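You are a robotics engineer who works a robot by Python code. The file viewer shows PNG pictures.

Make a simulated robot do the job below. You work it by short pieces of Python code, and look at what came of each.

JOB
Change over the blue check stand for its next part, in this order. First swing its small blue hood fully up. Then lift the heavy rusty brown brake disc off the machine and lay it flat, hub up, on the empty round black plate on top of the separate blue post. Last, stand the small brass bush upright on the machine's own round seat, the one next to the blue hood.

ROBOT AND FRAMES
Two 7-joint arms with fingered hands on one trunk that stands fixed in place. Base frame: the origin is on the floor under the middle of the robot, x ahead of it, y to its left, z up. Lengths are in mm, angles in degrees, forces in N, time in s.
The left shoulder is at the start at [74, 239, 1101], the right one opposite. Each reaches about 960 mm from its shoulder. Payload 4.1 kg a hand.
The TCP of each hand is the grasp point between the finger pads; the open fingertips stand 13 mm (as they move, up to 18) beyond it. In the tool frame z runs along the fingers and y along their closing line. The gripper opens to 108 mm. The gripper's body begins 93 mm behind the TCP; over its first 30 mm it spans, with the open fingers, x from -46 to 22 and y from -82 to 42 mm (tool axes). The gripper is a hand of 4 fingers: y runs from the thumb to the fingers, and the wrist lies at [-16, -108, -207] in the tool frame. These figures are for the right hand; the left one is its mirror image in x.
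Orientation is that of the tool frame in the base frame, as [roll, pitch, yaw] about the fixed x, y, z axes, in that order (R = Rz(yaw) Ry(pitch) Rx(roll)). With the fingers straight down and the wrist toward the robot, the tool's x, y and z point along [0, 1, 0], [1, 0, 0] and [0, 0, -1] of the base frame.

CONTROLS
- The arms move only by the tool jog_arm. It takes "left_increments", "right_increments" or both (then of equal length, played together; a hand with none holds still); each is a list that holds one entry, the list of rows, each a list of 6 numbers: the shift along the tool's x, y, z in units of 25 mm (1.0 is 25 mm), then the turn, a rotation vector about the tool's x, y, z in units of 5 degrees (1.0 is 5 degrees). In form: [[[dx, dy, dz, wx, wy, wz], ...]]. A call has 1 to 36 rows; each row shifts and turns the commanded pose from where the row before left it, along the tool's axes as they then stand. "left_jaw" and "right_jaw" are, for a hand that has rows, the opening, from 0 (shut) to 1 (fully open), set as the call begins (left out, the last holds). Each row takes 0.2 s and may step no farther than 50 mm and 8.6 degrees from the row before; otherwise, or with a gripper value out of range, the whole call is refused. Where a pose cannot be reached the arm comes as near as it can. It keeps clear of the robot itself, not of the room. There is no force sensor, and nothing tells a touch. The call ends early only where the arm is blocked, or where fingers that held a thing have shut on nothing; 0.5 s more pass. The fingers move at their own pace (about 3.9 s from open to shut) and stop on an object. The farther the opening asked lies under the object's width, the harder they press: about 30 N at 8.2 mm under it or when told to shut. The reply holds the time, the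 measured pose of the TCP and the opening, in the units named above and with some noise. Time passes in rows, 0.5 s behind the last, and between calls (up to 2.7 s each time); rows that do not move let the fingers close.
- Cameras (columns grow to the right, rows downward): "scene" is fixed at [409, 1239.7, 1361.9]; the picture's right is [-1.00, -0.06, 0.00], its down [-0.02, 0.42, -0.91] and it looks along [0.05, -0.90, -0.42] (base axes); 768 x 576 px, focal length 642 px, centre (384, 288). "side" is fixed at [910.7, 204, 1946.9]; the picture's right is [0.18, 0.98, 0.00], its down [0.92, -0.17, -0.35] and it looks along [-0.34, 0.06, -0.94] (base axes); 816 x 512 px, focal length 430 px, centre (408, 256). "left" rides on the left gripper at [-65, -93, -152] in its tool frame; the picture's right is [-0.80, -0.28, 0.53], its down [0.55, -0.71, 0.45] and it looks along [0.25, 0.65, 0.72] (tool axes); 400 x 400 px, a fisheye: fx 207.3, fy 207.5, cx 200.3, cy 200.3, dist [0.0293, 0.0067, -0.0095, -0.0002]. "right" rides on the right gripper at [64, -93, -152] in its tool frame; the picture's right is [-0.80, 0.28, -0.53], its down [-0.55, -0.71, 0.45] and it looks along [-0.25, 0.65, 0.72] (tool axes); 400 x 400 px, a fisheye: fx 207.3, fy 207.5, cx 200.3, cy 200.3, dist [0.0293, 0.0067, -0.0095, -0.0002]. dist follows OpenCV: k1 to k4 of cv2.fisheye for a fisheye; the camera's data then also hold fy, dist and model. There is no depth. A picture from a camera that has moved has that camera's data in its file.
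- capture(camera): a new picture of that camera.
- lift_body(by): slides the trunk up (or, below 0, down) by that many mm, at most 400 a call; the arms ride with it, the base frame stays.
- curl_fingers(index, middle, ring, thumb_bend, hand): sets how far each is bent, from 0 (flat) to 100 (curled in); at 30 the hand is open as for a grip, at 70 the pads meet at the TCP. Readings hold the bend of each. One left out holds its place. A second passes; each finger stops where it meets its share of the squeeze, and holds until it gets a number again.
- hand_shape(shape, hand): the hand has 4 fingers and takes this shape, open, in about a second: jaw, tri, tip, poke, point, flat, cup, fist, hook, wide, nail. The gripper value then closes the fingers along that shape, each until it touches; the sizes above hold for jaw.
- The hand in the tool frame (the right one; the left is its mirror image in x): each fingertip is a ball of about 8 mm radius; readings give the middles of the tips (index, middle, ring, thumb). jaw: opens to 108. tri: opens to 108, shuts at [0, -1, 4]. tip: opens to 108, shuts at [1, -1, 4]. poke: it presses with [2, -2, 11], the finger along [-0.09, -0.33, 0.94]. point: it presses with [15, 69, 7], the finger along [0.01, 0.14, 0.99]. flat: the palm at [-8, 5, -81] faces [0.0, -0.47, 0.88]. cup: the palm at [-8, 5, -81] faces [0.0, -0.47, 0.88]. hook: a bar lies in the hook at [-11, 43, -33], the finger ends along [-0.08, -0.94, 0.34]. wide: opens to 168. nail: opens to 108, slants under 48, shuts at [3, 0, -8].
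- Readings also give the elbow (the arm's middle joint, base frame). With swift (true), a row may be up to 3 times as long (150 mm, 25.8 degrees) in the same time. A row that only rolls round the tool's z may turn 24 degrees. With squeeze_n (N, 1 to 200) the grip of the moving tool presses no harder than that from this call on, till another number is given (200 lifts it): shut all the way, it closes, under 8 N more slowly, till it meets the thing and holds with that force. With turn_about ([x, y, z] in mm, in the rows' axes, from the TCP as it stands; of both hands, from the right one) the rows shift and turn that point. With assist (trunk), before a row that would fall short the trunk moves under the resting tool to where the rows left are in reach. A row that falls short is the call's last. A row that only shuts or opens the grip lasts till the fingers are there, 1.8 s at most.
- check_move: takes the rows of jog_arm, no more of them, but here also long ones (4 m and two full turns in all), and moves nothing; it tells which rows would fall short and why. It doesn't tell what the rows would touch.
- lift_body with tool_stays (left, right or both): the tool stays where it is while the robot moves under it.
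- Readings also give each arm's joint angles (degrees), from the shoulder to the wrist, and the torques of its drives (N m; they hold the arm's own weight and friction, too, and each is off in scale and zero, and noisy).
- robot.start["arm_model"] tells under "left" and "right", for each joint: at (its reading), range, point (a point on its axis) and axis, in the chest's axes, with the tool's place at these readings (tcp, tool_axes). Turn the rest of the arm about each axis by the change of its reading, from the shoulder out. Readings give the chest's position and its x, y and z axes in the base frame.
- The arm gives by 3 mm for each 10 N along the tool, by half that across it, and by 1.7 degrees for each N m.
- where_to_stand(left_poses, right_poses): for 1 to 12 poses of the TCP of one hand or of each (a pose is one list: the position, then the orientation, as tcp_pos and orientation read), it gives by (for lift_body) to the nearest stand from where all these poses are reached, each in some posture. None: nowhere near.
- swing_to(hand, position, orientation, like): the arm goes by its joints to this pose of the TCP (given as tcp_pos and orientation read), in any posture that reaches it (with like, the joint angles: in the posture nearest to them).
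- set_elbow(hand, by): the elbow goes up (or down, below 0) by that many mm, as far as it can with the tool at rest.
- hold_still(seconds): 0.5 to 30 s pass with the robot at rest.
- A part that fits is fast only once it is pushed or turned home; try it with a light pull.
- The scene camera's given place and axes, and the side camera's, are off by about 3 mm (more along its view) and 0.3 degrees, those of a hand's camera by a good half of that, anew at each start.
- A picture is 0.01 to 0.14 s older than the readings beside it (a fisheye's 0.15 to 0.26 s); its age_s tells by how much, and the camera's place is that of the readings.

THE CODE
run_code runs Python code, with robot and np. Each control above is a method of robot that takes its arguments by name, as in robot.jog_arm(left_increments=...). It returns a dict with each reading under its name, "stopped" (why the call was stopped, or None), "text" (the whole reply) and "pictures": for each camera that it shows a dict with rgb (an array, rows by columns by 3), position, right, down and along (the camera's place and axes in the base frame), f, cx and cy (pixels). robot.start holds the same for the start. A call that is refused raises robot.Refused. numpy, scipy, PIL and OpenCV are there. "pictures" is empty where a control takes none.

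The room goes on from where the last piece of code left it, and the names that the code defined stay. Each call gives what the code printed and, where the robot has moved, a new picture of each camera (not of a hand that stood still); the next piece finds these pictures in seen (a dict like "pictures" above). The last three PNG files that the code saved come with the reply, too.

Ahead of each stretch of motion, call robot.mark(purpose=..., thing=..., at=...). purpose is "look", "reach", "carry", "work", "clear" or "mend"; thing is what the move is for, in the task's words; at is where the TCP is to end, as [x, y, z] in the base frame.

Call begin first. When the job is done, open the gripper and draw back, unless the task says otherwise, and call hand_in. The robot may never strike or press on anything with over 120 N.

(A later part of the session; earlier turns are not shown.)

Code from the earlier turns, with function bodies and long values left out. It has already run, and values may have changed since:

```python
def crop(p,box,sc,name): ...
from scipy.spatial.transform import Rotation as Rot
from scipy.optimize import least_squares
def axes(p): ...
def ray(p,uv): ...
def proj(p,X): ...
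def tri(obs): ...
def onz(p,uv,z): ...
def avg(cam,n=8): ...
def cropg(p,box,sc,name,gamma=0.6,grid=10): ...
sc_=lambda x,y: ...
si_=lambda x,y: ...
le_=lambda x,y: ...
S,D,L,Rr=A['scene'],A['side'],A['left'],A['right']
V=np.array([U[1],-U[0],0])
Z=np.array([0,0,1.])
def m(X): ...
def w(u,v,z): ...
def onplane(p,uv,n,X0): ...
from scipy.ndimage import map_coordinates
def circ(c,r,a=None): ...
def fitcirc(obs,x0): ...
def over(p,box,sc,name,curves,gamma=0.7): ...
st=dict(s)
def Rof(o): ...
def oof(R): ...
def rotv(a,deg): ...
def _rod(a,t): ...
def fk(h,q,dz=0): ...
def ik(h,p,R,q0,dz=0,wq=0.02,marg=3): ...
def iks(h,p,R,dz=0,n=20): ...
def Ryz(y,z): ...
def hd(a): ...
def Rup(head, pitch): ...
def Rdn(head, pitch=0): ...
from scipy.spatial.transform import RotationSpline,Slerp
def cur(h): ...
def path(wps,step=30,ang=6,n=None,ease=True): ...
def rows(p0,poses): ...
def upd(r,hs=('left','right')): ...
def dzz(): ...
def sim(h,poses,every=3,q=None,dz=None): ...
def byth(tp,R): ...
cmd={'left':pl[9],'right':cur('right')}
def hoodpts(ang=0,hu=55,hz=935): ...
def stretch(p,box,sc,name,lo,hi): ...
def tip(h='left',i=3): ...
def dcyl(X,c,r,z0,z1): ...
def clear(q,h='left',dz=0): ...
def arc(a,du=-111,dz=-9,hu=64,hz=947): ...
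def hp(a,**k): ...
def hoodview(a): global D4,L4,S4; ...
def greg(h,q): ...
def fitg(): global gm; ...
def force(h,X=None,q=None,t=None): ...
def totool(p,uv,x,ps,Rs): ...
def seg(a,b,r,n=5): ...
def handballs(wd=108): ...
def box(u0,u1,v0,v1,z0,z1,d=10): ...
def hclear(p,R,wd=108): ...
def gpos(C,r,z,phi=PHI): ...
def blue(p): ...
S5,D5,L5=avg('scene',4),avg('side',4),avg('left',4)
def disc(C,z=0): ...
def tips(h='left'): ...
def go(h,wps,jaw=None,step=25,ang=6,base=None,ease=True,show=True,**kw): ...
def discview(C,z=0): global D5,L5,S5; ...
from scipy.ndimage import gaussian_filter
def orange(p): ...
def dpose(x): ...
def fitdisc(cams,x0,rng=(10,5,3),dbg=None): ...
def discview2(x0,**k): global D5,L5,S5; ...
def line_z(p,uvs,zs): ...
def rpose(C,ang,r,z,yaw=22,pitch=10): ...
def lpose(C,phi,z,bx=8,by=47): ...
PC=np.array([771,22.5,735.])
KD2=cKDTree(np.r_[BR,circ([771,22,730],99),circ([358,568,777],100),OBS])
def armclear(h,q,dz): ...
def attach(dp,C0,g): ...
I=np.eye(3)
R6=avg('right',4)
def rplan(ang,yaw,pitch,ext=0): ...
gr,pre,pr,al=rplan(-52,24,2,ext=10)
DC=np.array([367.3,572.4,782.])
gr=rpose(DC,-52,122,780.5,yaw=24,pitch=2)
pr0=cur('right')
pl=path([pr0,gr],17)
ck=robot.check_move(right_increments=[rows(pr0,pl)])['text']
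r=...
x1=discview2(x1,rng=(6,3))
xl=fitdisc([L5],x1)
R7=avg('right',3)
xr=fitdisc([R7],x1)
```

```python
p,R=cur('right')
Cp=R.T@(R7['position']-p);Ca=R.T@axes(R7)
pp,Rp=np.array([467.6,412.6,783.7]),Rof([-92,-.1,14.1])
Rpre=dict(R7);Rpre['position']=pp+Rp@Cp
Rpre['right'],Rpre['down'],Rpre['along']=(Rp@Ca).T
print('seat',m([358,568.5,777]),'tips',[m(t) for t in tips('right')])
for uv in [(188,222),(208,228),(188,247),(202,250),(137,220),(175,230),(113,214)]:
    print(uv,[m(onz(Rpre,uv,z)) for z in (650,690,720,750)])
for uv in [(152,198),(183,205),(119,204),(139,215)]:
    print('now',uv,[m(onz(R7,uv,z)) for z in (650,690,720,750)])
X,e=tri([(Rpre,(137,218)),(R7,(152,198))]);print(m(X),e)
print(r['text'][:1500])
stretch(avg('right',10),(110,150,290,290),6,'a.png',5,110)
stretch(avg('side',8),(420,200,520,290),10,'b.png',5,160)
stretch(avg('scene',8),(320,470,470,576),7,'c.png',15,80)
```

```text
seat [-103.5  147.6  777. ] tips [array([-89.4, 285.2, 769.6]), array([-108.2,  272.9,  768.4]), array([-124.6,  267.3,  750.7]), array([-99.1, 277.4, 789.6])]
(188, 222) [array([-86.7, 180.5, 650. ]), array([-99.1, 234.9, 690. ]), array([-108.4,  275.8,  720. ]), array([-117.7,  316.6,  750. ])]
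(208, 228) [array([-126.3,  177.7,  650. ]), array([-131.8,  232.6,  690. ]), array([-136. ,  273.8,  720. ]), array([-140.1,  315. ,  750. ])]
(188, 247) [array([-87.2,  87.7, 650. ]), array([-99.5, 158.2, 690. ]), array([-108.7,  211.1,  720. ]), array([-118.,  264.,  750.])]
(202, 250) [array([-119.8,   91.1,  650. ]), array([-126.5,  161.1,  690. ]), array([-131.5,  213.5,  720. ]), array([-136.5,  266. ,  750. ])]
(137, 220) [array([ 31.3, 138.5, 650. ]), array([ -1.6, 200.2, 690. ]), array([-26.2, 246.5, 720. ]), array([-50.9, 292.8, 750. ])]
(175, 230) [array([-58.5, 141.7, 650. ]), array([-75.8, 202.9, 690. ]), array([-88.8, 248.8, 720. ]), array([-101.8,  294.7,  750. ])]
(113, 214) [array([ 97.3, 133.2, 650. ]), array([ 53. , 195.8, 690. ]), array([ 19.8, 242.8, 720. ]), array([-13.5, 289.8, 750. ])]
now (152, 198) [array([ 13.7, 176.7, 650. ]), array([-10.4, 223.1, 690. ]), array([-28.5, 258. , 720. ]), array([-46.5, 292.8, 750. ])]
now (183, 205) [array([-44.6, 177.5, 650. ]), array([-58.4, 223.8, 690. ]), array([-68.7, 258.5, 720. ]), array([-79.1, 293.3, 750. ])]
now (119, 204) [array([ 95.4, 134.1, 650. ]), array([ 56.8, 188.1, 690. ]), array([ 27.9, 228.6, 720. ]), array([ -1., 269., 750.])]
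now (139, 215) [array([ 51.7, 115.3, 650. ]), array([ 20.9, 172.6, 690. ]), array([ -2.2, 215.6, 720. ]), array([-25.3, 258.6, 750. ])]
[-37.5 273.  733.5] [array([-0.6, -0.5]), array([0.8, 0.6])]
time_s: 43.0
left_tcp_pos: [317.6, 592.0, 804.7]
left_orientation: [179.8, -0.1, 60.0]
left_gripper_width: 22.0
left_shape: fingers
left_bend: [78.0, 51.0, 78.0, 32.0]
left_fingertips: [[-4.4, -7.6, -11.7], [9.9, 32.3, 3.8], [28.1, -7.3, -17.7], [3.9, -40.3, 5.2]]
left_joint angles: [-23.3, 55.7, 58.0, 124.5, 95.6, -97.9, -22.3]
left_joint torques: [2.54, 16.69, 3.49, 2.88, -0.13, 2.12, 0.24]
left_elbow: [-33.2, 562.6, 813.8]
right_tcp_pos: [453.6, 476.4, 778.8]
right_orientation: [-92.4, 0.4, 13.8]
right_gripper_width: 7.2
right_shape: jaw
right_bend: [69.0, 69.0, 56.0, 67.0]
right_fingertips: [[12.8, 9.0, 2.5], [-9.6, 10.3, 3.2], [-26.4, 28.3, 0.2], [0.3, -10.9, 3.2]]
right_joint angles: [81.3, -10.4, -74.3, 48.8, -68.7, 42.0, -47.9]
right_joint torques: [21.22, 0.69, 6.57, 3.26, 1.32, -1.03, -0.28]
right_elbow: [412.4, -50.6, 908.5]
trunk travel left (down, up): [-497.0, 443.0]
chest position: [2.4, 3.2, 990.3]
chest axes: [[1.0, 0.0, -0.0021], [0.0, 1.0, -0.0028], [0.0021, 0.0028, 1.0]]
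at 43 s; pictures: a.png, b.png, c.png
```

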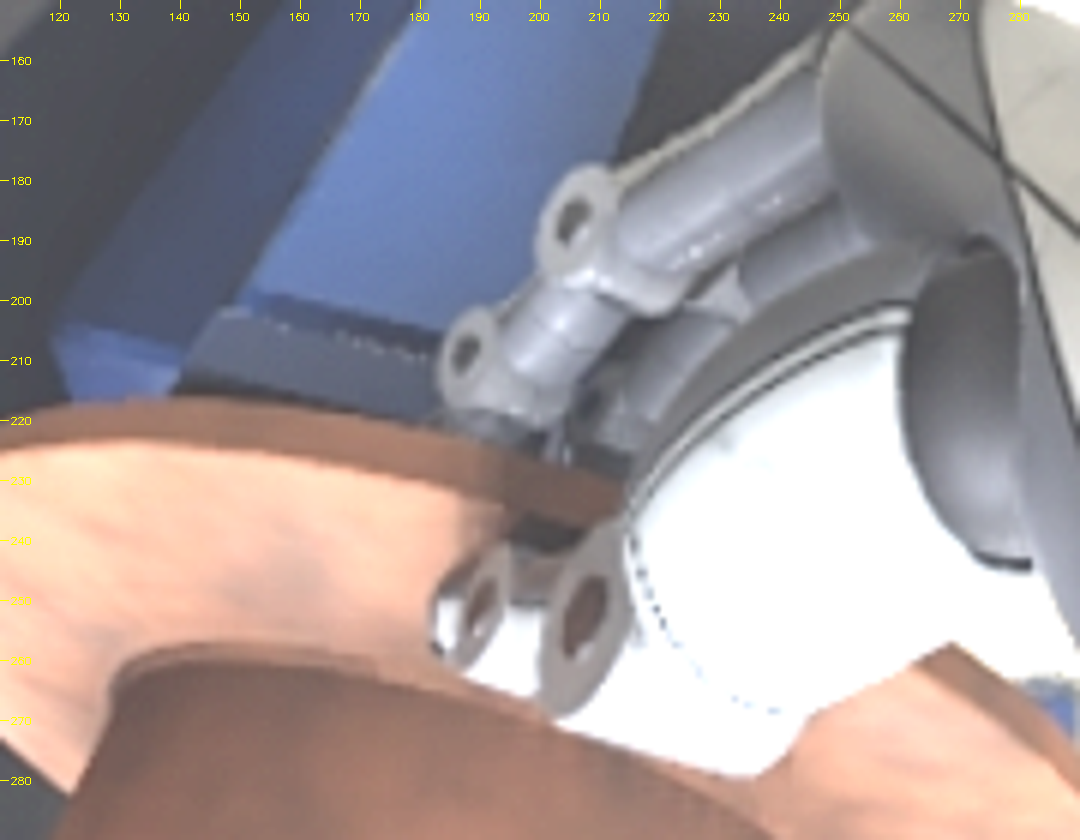

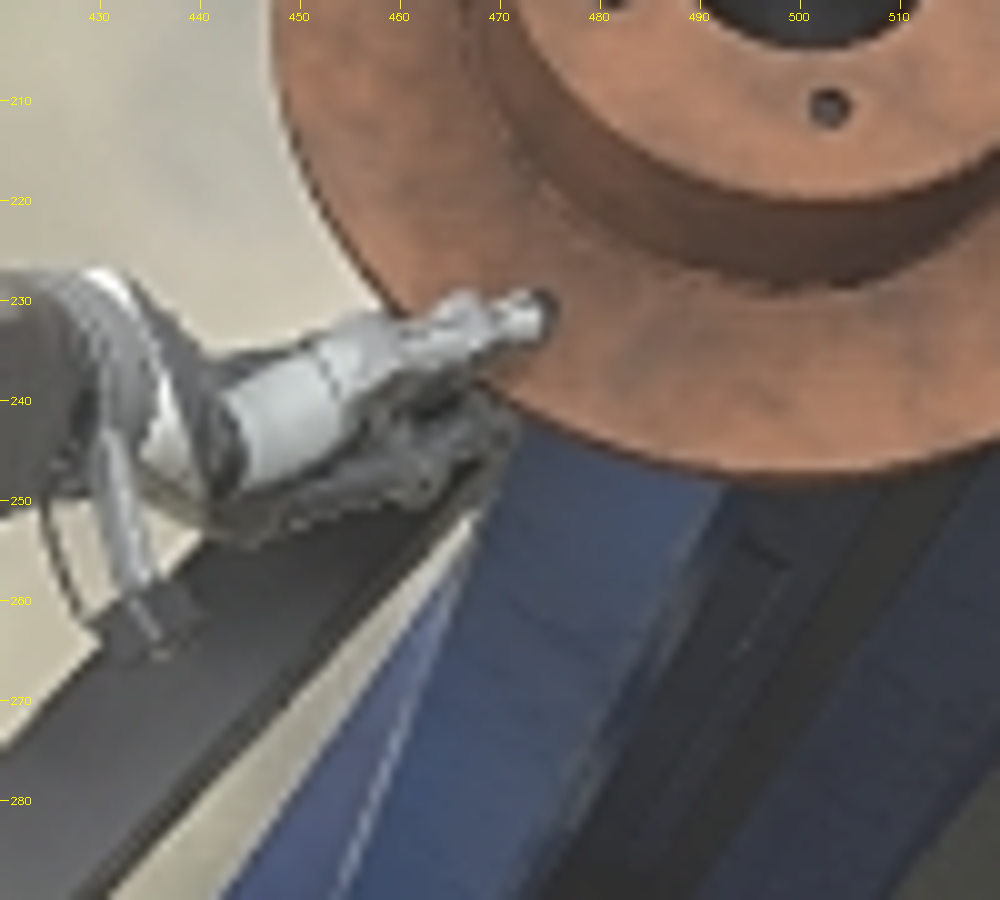

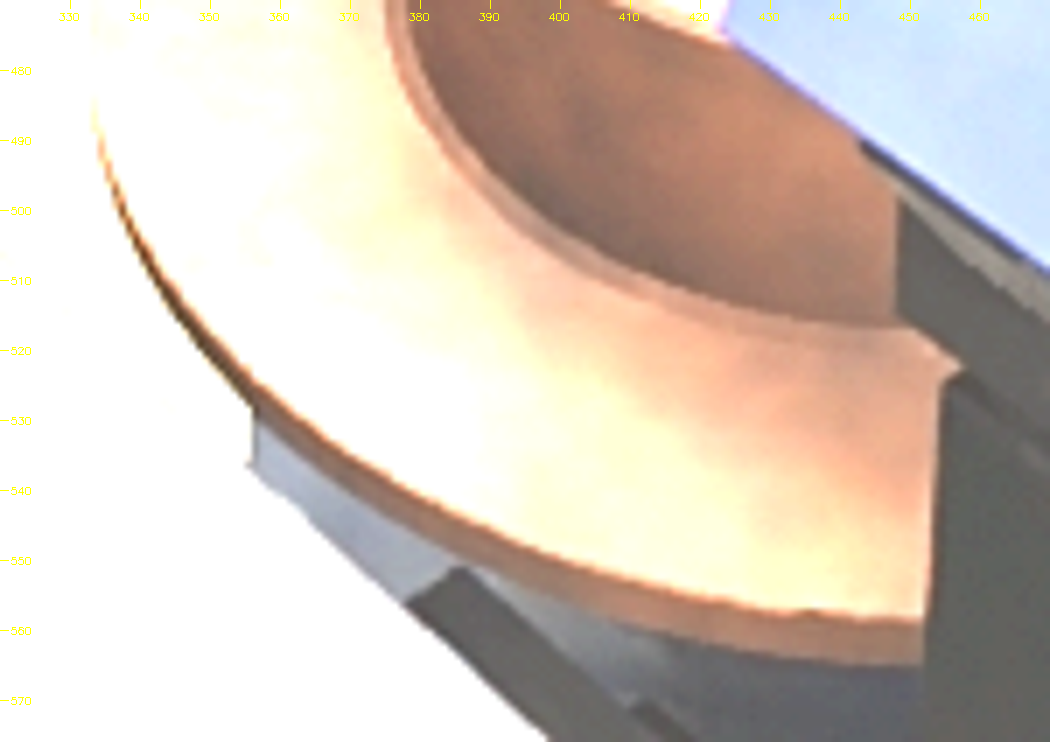

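```python
def both(pl,prr,**kw):
    r=robot.jog_arm(left_increments=[rows(cmd['left'],pl)],right_increments=[rows(cmd['right'],prr)],**kw)
    upd(r);cmd['left'],cmd['right']=pl[-1],prr[-1]
    for h in cmd:print(h,'cmd',cmd[h][0],oof(cmd[h][1]),'err',cur(h)[0]-cmd[h][0])
    return r
def holdview(x0,rng=(12,6,3)):
    global x1,xl,xr,R7
    x1=discview2(x0,rng=rng);xl=fitdisc([L5],x1);R7=avg('right',3);xr=fitdisc([R7],xl)
    for h,x in (('left',xl),('right',xr)):
        c,Q=dpose(x);p,R=cur(h);print(h,'disc in tool',R.T@(c-p),np.degrees(R.T@Q[:,2]),'F',force(h,p+R@([10,10,-25] if h=='left' else [0,0,0]))[0])
    over(R7,(50,130,320,400),4,'c.png',[tips('right')],gamma=.6)
for h,x in (('left',xl),('right',xr)):
    c,Q=dpose(x);p,R=cur(h);print(h,'disc in tool',R.T@(c-p),np.degrees(R.T@Q[:,2]))
l0,r0=cmd['left'],cmd['right']
pl=path([l0,(l0[0]+[0,0,15]+1*V,l0[1]),(l0[0]+[0,0,30]+7*V,l0[1])],n=7)
prr=path([r0,(r0[0]+[0,0,7]+2*V,r0[1]),(r0[0]+[0,0,21]+8*V,r0[1])],n=7)
ck=robot.check_move(left_increments=[rows(l0,pl)],right_increments=[rows(r0,prr)])['text'];print(ck[:200])
if 'every row is in reach' in ck:
    robot.mark(purpose='carry',thing='rusty brown brake disc',at=[float(x) for x in pl[-1][0]])
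    r=both(pl,prr)
    holdview(xl+[5,-5,12,0,0])
```

```text
left disc in tool [10.3 51.8 28.4] [ -0.1  -0.1 -57.3]
right disc in tool [-59.5   0.8 115.6] [ -0.1 -57.2  -3.1]
every row is in reach
left fingertips at the last pose, as now bent (base frame): [[314.0, 587.0, 845.0], [357.0, 580.0, 829.0], [332.0, 615.0, 851.0], [291.0, 611.0, 828.0]]
right fingertips at the l
t 45.2 stopped None chest [6.6, 8.0, 990.4]
left [322.2, 589.0, 829.0] [-178.0, 1.4, 60.4] 25.0 
  q [-26.5, 61.9, 59.6, 124.7, 99.9, -96.0, -17.7] elbow [-35.9, 580.8, 853.9] 
  tq [14.76, 29.88, 23.36, 3.4, -0.96, 6.96, 0.1] 
  tips [[-6.0, -4.3, -9.2], [8.9, 26.6, 5.9], [28.3, -2.2, -13.8], [4.4, -39.8, 5.8]] [76.0, 54.0, 76.0, 31.0]
right [459.3, 475.7, 797.1] [-92.3, 0.2, 14.1] 10.4 
  q [88.6, -6.7, -84.0, 53.2, -53.6, 36.0, -50.1] elbow [430.6, -58.9, 952.8] 
  tq [23.47, 8.33, 12.02, 1.15, 2.01, -2.22, -0.26] 
  tips [[1.9, 15.7, 4.7], [-10.8, 14.4, 4.0], [-28.0, 22.1, -1.3], [1.1, -5.1, 1.0]] [63.0, 65.0, 60.0, 68.0]
left cmd [322.6 587.6 833. ] [180.   0.  60.] err [-0.4  1.4 -4. ]
right cmd [456.8 472.8 801.5] [-92.   0.  14.] err [ 2.5  2.9 -4.4]
disc [369.8 568.8 796.   -1.    4.2] n [69, 76, 79] rms 0.93
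in tool [ 6.7 52.5 31.1] axis deg [1.6 1.1]
disc [370.6 570.8 795.3  -2.8   5. ] n [81] rms 0.27
disc [369.4 568.5 790.1  -2.4   6.1] n [103] rms 0.57
left disc in tool [ 8.9 52.2 31.7] [  3.5   1.  -57.2] F [ 6.4 -0.2 46.1]
right disc in tool [-64.5   2.7 112.1] [  6.2 -56.9  -1.5] F [ 0.5 -0.3  8.7]
at 45 s; pictures: scene, right, left, side, a.png, b.png, c.png
```

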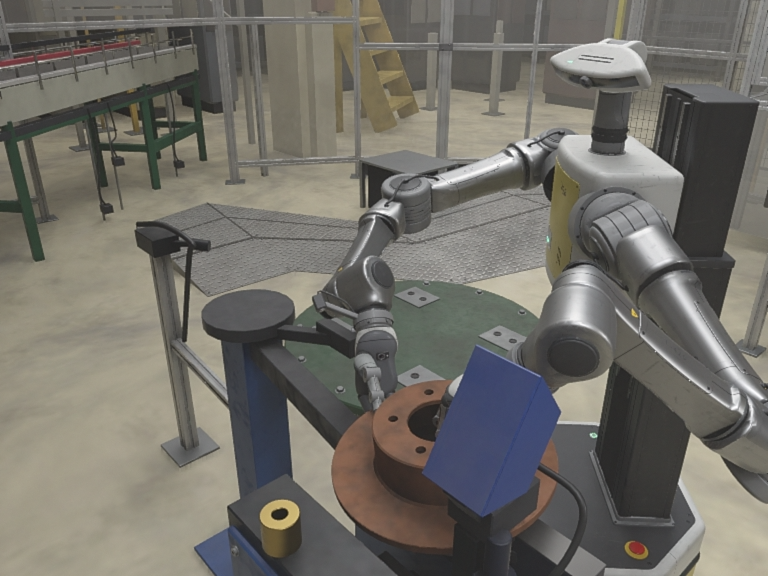

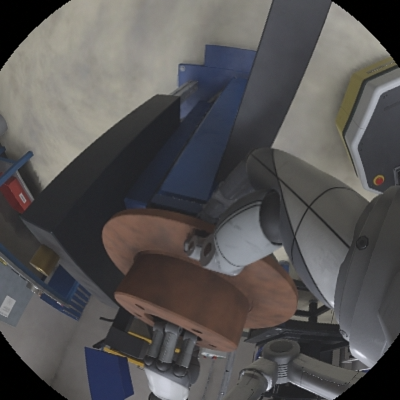

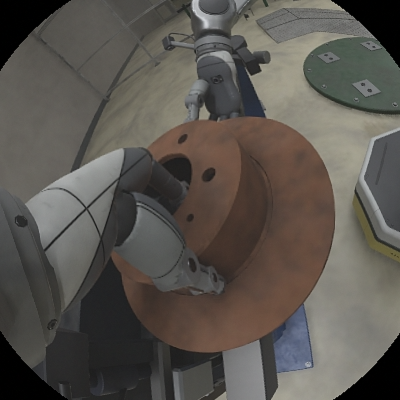

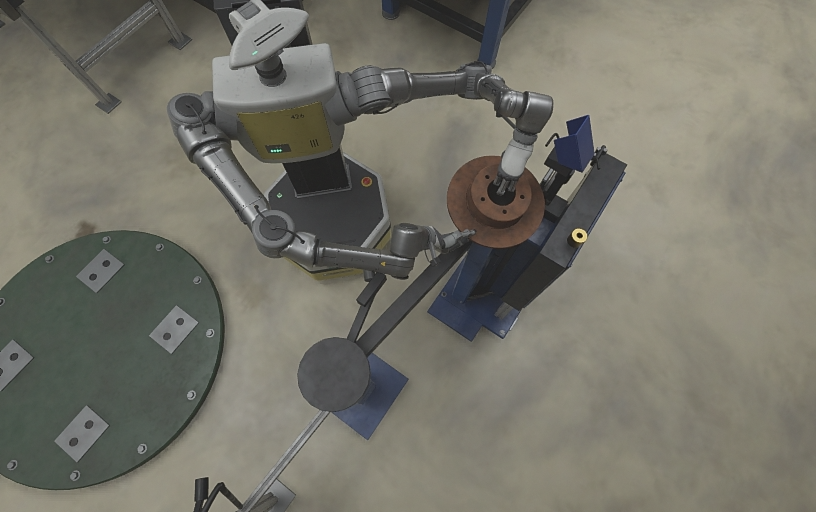

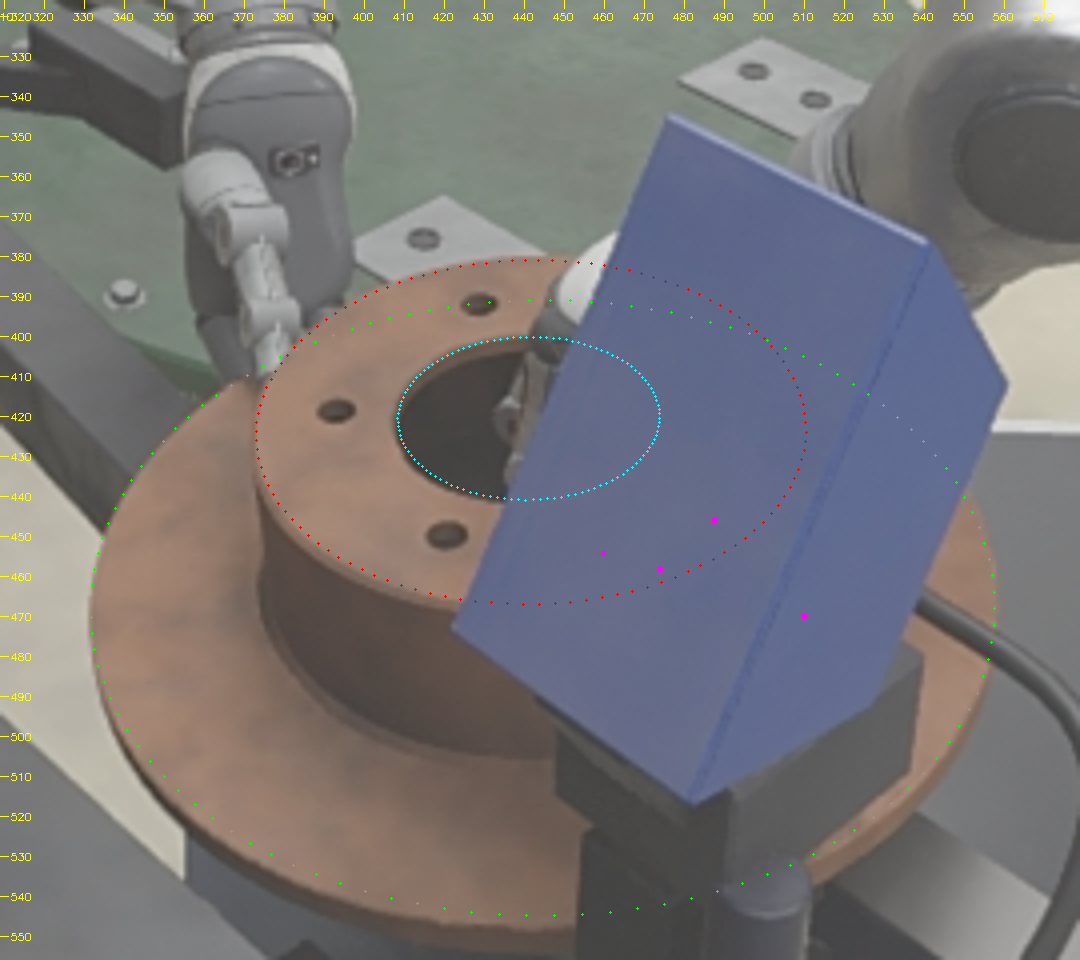

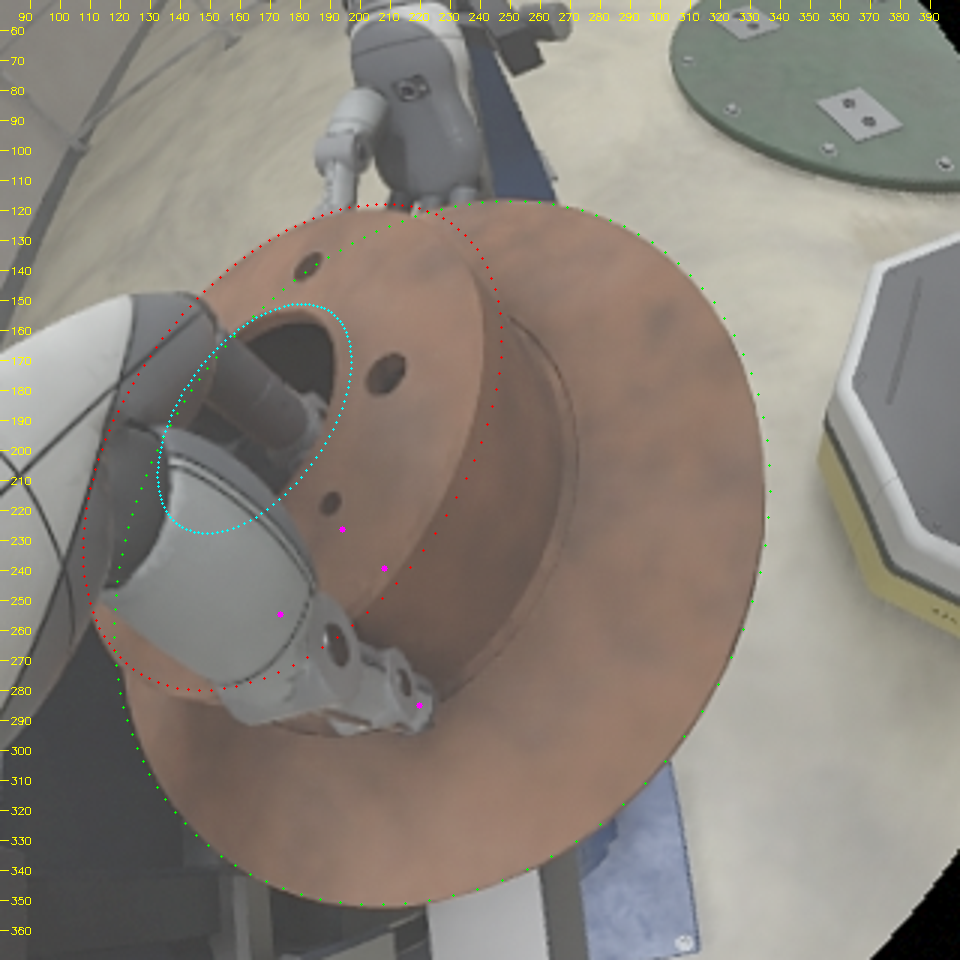

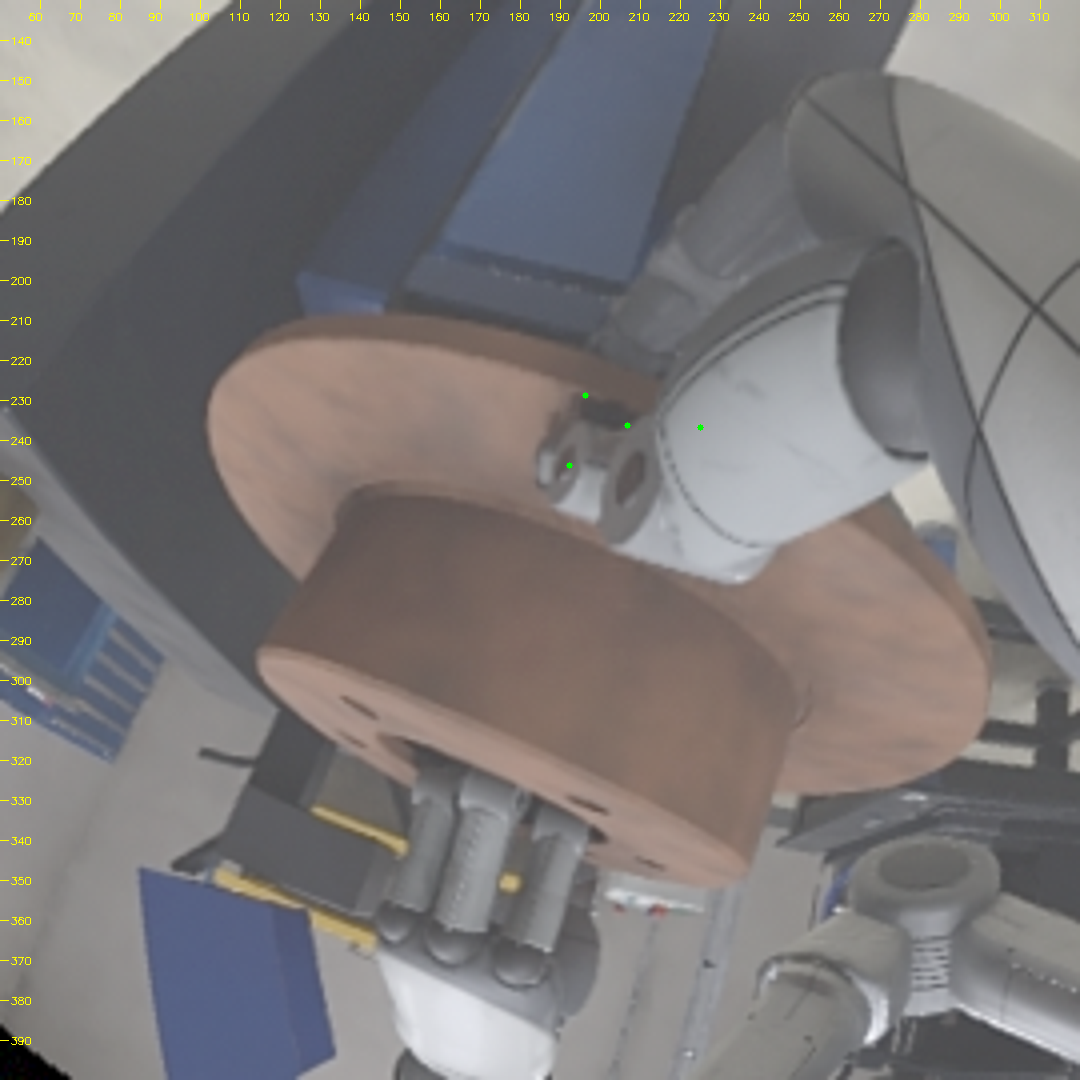

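```python
C0=np.array([370,569.5,800.])
l0,r0=cmd['left'],cmd['right']
Lv=rotv(V,5)
dp=path([(C0,I),(C0+[6,-8,35],Lv),(C0+[45,-55,72],rotv(Z,-4)@Lv)],step=14)
pl=attach(dp,C0,l0);prr=attach(dp,C0,r0)
prr=[(p+Z*7*min(1,(i+1)/4),R) for i,(p,R) in enumerate(prr)]
print([round(hclear(p,R,40)) for p,R in pl])
ck=robot.check_move(left_increments=[rows(l0,pl)],right_increments=[rows(r0,prr)])['text'];print(ck[:100])
if 'every row is in reach' in ck:
    robot.mark(purpose='carry',thing='rusty brown brake disc',at=[float(x) for x in lpose(PC,112,762)[0]])
    r=both(pl,prr)
    holdview(np.r_[dp[-1][0]-[0,0,4],0,0],rng=(14,6,3))
```

```text
[33, 40, 45, 50, 54, 58, 63, 70, 75, 77]
every row is in reach
left fingertips at the last pose, as now bent (base frame): [[361.0, 531.0, 91
t 47.7 stopped None chest [7.1, 7.0, 988.7]
left [367.5, 536.4, 887.7] [179.3, -3.2, 56.4] 24.4 
  q [-21.2, 69.5, 58.4, 129.4, 102.6, -92.0, -10.4] elbow [0.9, 605.1, 890.4] 
  tq [17.24, 26.39, 19.68, 0.82, -1.68, 7.23, -0.08] 
  tips [[-5.8, -5.2, -9.3], [8.9, 26.6, 5.9], [29.3, -1.1, -12.8], [4.1, -39.1, 5.0]] [77.0, 54.0, 75.0, 32.0]
right [498.6, 411.3, 874.7] [-90.2, -4.0, 10.2] 9.6 
  q [98.0, 8.4, -90.5, 70.0, -44.2, 26.5, -48.3] elbow [461.8, -130.1, 1034.6] 
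  tq [28.62, 9.84, 19.62, -1.11, 2.79, -3.78, -0.45] 
  tips [[0.8, 15.7, 4.9], [-10.8, 14.4, 4.0], [-28.0, 13.3, 0.5], [1.1, -5.1, 1.0]] [63.0, 65.0, 67.0, 69.0]
left cmd [366.8 534.1 903.1] [178.7  -4.8  56.1] err [  0.7   2.3 -15.4]
right cmd [494.8 411.9 879.9] [-89.4  -4.3   9.9] err [ 3.8 -0.6 -5.2]
disc [413.8 508.6 857.   -6.5   1.2] n [47, 79, 84] rms 0.92
in tool [ 0.7 53.5 31.5] axis deg [ 9.2 -1.9]
disc [413.4 510.  856.4  -7.7   2.5] n [86] rms 0.29
disc [414.1 507.  854.   -7.2   2.9] n [103] rms 1.04
left disc in tool [ 1.6 52.4 32.1] [ 11.   -1.5 -56.2] F [ 8.8 -4.4 37.1]
right disc in tool [-67.5  15.6 109.2] [  8.1 -56.4   6.3] F [-2.7  2.8 17.9]
at 48 s; pictures: scene, right, left, side, a.png, b.png, c.png
```

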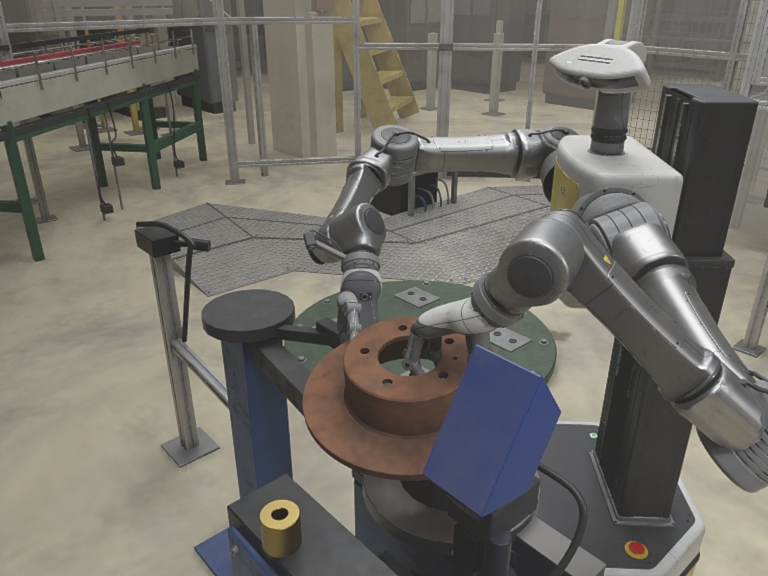

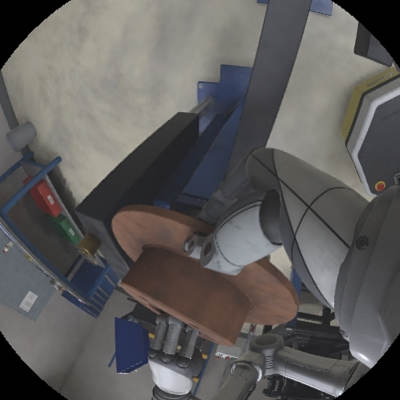

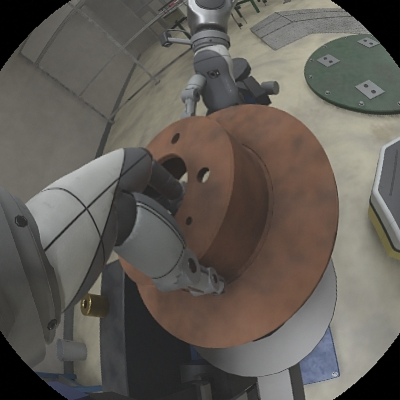

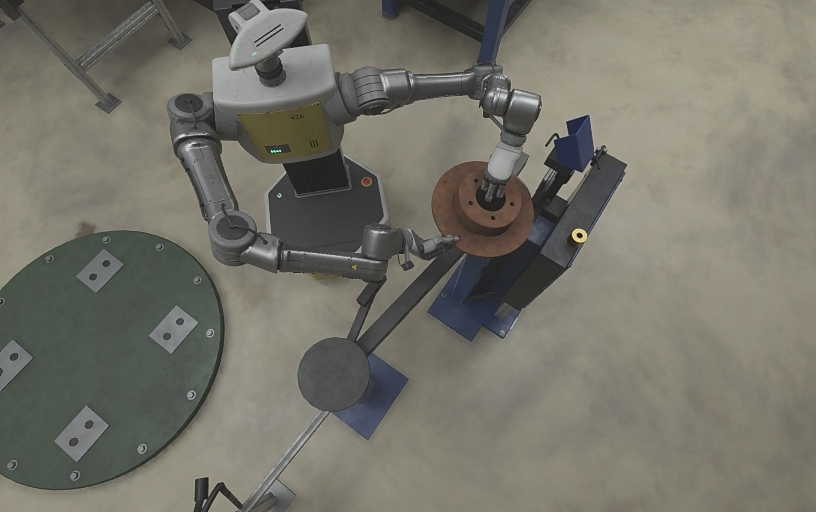

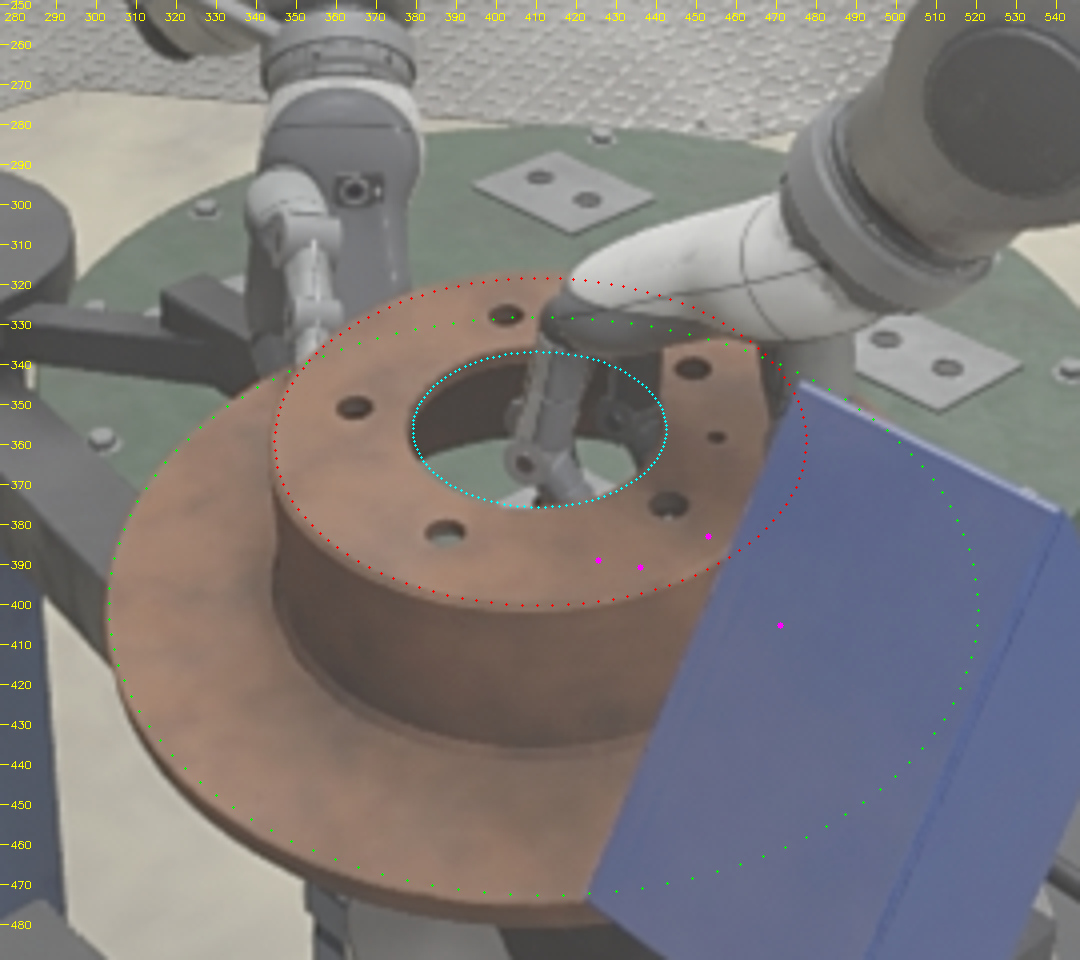

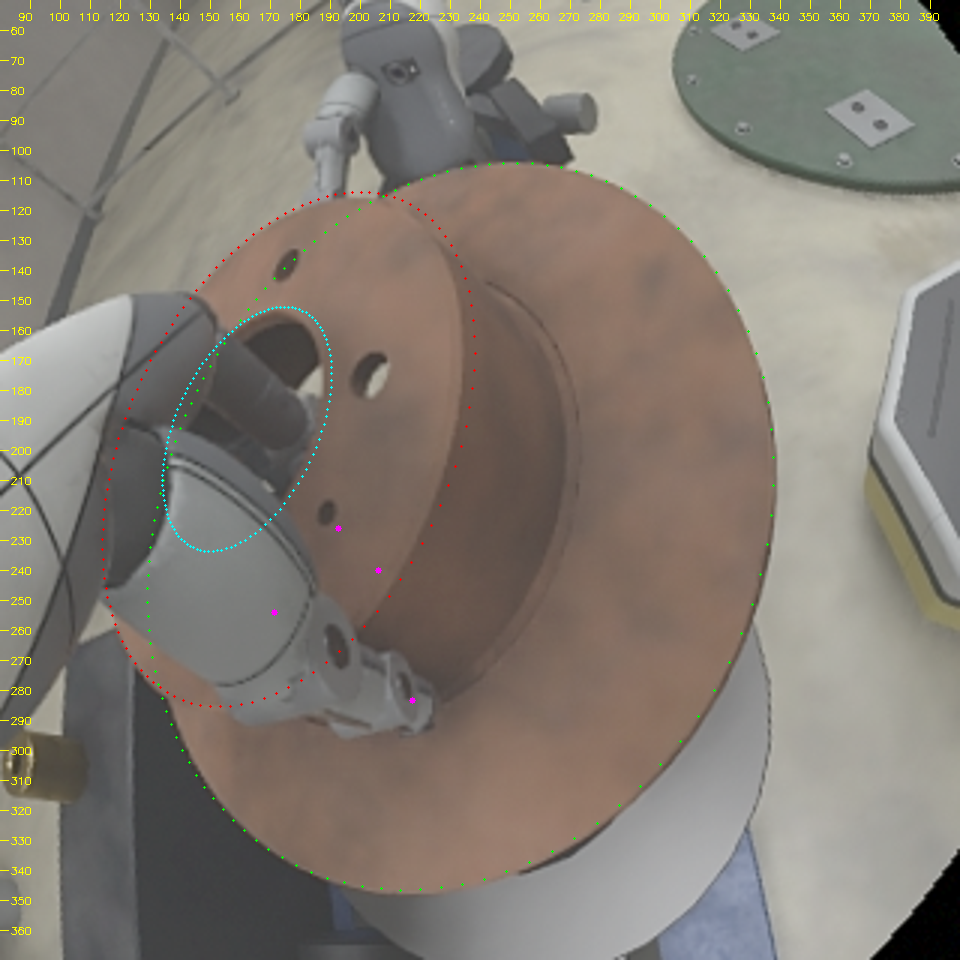

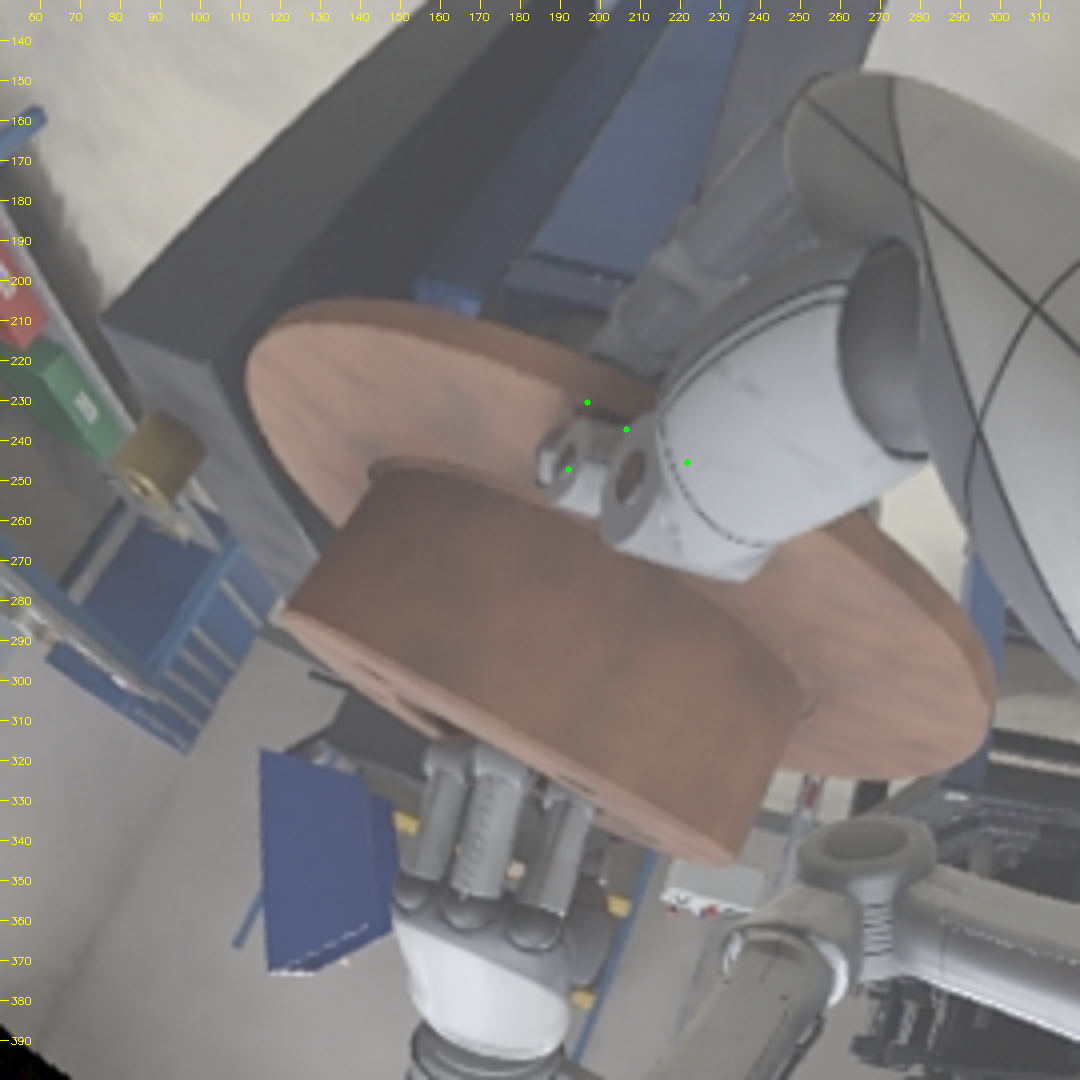

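```python
def fitedge(cams,x0,sel,rng=(4,2),dark=True):
    x=np.array(x0,float);a=np.linspace(0,2*np.pi,72,endpoint=False)
    for R_ in rng:
        data=[]
        for p in cams:
            g=gaussian_filter(sel(p['rgb'].astype(float)),.5);X=circ(x[:3],x[3],a);q=proj(p,X);t=proj(p,circ(x[:3],x[3],a+.01))-q
            n=np.c_[t[:,1],-t[:,0]];n/=np.linalg.norm(n,axis=1)[:,None];n*=np.sign(((q-q.mean(0))*n).sum(1))[:,None]
            idx=[];tg=[]
            for i in range(72):
                if (X[i]-x[:3])@(p['position']-X[i])>0:continue
                ss=np.arange(-R_-2,R_+2.01,.25);pp=q[i]+ss[:,None]*n[i];v=map_coordinates(g,[pp[:,1]-.5,pp[:,0]-.5],order=1)
                lo,hi=v[:4].mean(),v[-4:].mean()
                if hi-lo<25:continue
                j=np.where(v>(lo+hi)/2)[0][0];idx.append(i);tg.append(pp[j]-.125*n[i])
            if idx:data.append((p,idx,np.array(tg),n[idx]))
        r_=least_squares(lambda x:np.hstack([((proj(p,circ(x[:3],x[3],a[i]))-tg)*n).sum(1) for p,i,tg,n in data]),x,loss='soft_l1',f_scale=.5);x=r_.x
    print(x,[len(d[1]) for d in data],np.sqrt(np.mean(r_.fun**2)).round(2));return x
xp=fitedge([S,D,L,Rr,R6],[771,22.5,730,99],lambda a:a[...,:2].mean(2))
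if np.linalg.norm(xp[:2]-PC[:2])<6: PC=np.r_[xp[:2],735]
C1=dp[-1][0];l0,r0=cmd['left'],cmd['right'];off=rotv(Z,-34)@np.r_[x1[:2]-C1[:2],0]
E=np.r_[PC[:2],805]-off
dp=path([(C1,I),(np.r_[590,285,878],rotv(Z,-18)),(np.r_[(E+55*hd(125))[:2],855],rotv(Z,-31)),(E,rotv(Z,-34))],n=26)
pl=attach(dp,C1,l0);prr=attach(dp,C1,r0)
prr=[(p-Z*5*min(1,(i+1)/5),R) for i,(p,R) in enumerate(prr)]
q=np.array(st['left_joint angles']);cs=[]
for (p,R),b in zip(pl,prr):
    q,e=ik('left',p,R,q,dzz());B=handballs(10)*[-1,1,1,1];cs.append((round(armclear('left',q,dzz())),round((KD2.query(B[:,:3]@b[1].T+b[0])[0]-B[:,3]).min())))
print(cs)
dn=lambda g,d:(g[0]-Z*d,g[1])
ck=robot.check_move(left_increments=[rows(l0,pl+[dn(pl[-1],d) for d in (25,50,75)])],right_increments=[rows(r0,prr+[dn(prr[-1],d) for d in (25,50,75)])])['text'];print(ck[:300])
if 'every row is in reach' in ck and min(c[0] for c in cs)>100 and min(c[1] for c in cs)>25:
    r=both(pl,prr)
    holdview(np.r_[PC[:2],790,-5,6],rng=(16,7,3))
```

```text
[771.1  22.9 731.9  98.2] [38, 38, 39, 41, 40] 0.43
[(146, 120), (149, 105), (152, 86), (155, 70), (158, 58), (162, 52), (164, 55), (165, 54), (160, 54), (150, 55), (143, 53), (135, 58), (135, 61), (139, 63), (150, 67), (167, 75), (174, 83), (169, 88), (166, 86), (166, 85), (171, 81), (178, 78), (184, 72), (186, 60), (188, 53), (190, 49)]
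every row is in reach
left fingertips at the last pose, as now bent (base frame): [[741.0, 73.0, 771.0], [769.0, 50.0, 759.0], [775.0, 83.0, 779.0], [739.0, 110.0, 757.0]]
right fingertips at the last pose, as now bent (base frame): [[787.0, -99.0, 716.0], [775.0, -95.0, 716.0], [758.0, -91.0, 716.0
t 53.5 stopped None chest [11.9, -0.4, 988.6]
left [751.6, 72.7, 820.2] [179.8, -3.6, 21.6] 24.7 
  q [69.3, 37.4, -43.7, 85.9, 80.2, -73.6, -14.8] elbow [438.8, 371.2, 932.1] 
  tq [56.07, 11.88, 25.61, 8.99, -2.58, 6.69, 0.21] 
  tips [[-6.2, -3.9, -9.0], [8.9, 26.6, 5.9], [28.7, 0.3, -12.2], [4.1, -39.1, 5.0]] [77.0, 54.0, 75.0, 32.0]
right [786.1, -105.2, 802.6] [-90.1, -3.7, -24.0] 8.2 
  q [71.0, 55.5, -82.0, 73.3, -39.8, 33.5, -68.8] elbow [395.3, -467.9, 972.2] 
  tq [32.73, 12.04, 17.13, 0.91, 2.72, -2.19, -0.39] 
  tips [[8.4, 16.7, 6.2], [-10.4, 15.5, 3.4], [-27.5, 13.4, -0.2], [1.1, -5.1, 1.0]] [61.0, 64.0, 67.0, 69.0]
left cmd [746.4  70.3 836.1] [178.7  -4.8  22.1] err [  5.2   2.4 -15.9]
right cmd [ 784.2 -102.5  807.9] [-89.4  -4.3 -24.1] err [ 1.9 -2.7 -5.3]
disc [772.6  22.5 789.   -3.6   6.6] n [111, 64, 74] rms 0.78
in tool [-1.  54.3 31.4] axis deg [11.  -0.7]
disc [773.6  23.2 787.7  -4.4   7. ] n [74] rms 0.35
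disc [771.5  22.4 785.2  -3.1   7.4] n [96] rms 0.65
left disc in tool [ 0.2 54.  32.8] [ 11.6  -1.3 -56.1] F [ 1.8 -3.1 41.3]
right disc in tool [-66.2  12.9 110.6] [  9.2 -56.3   5.7] F [-0.   0.5 14.1]
at 53 s; pictures: scene, right, left, side, a.png, b.png, c.png
```

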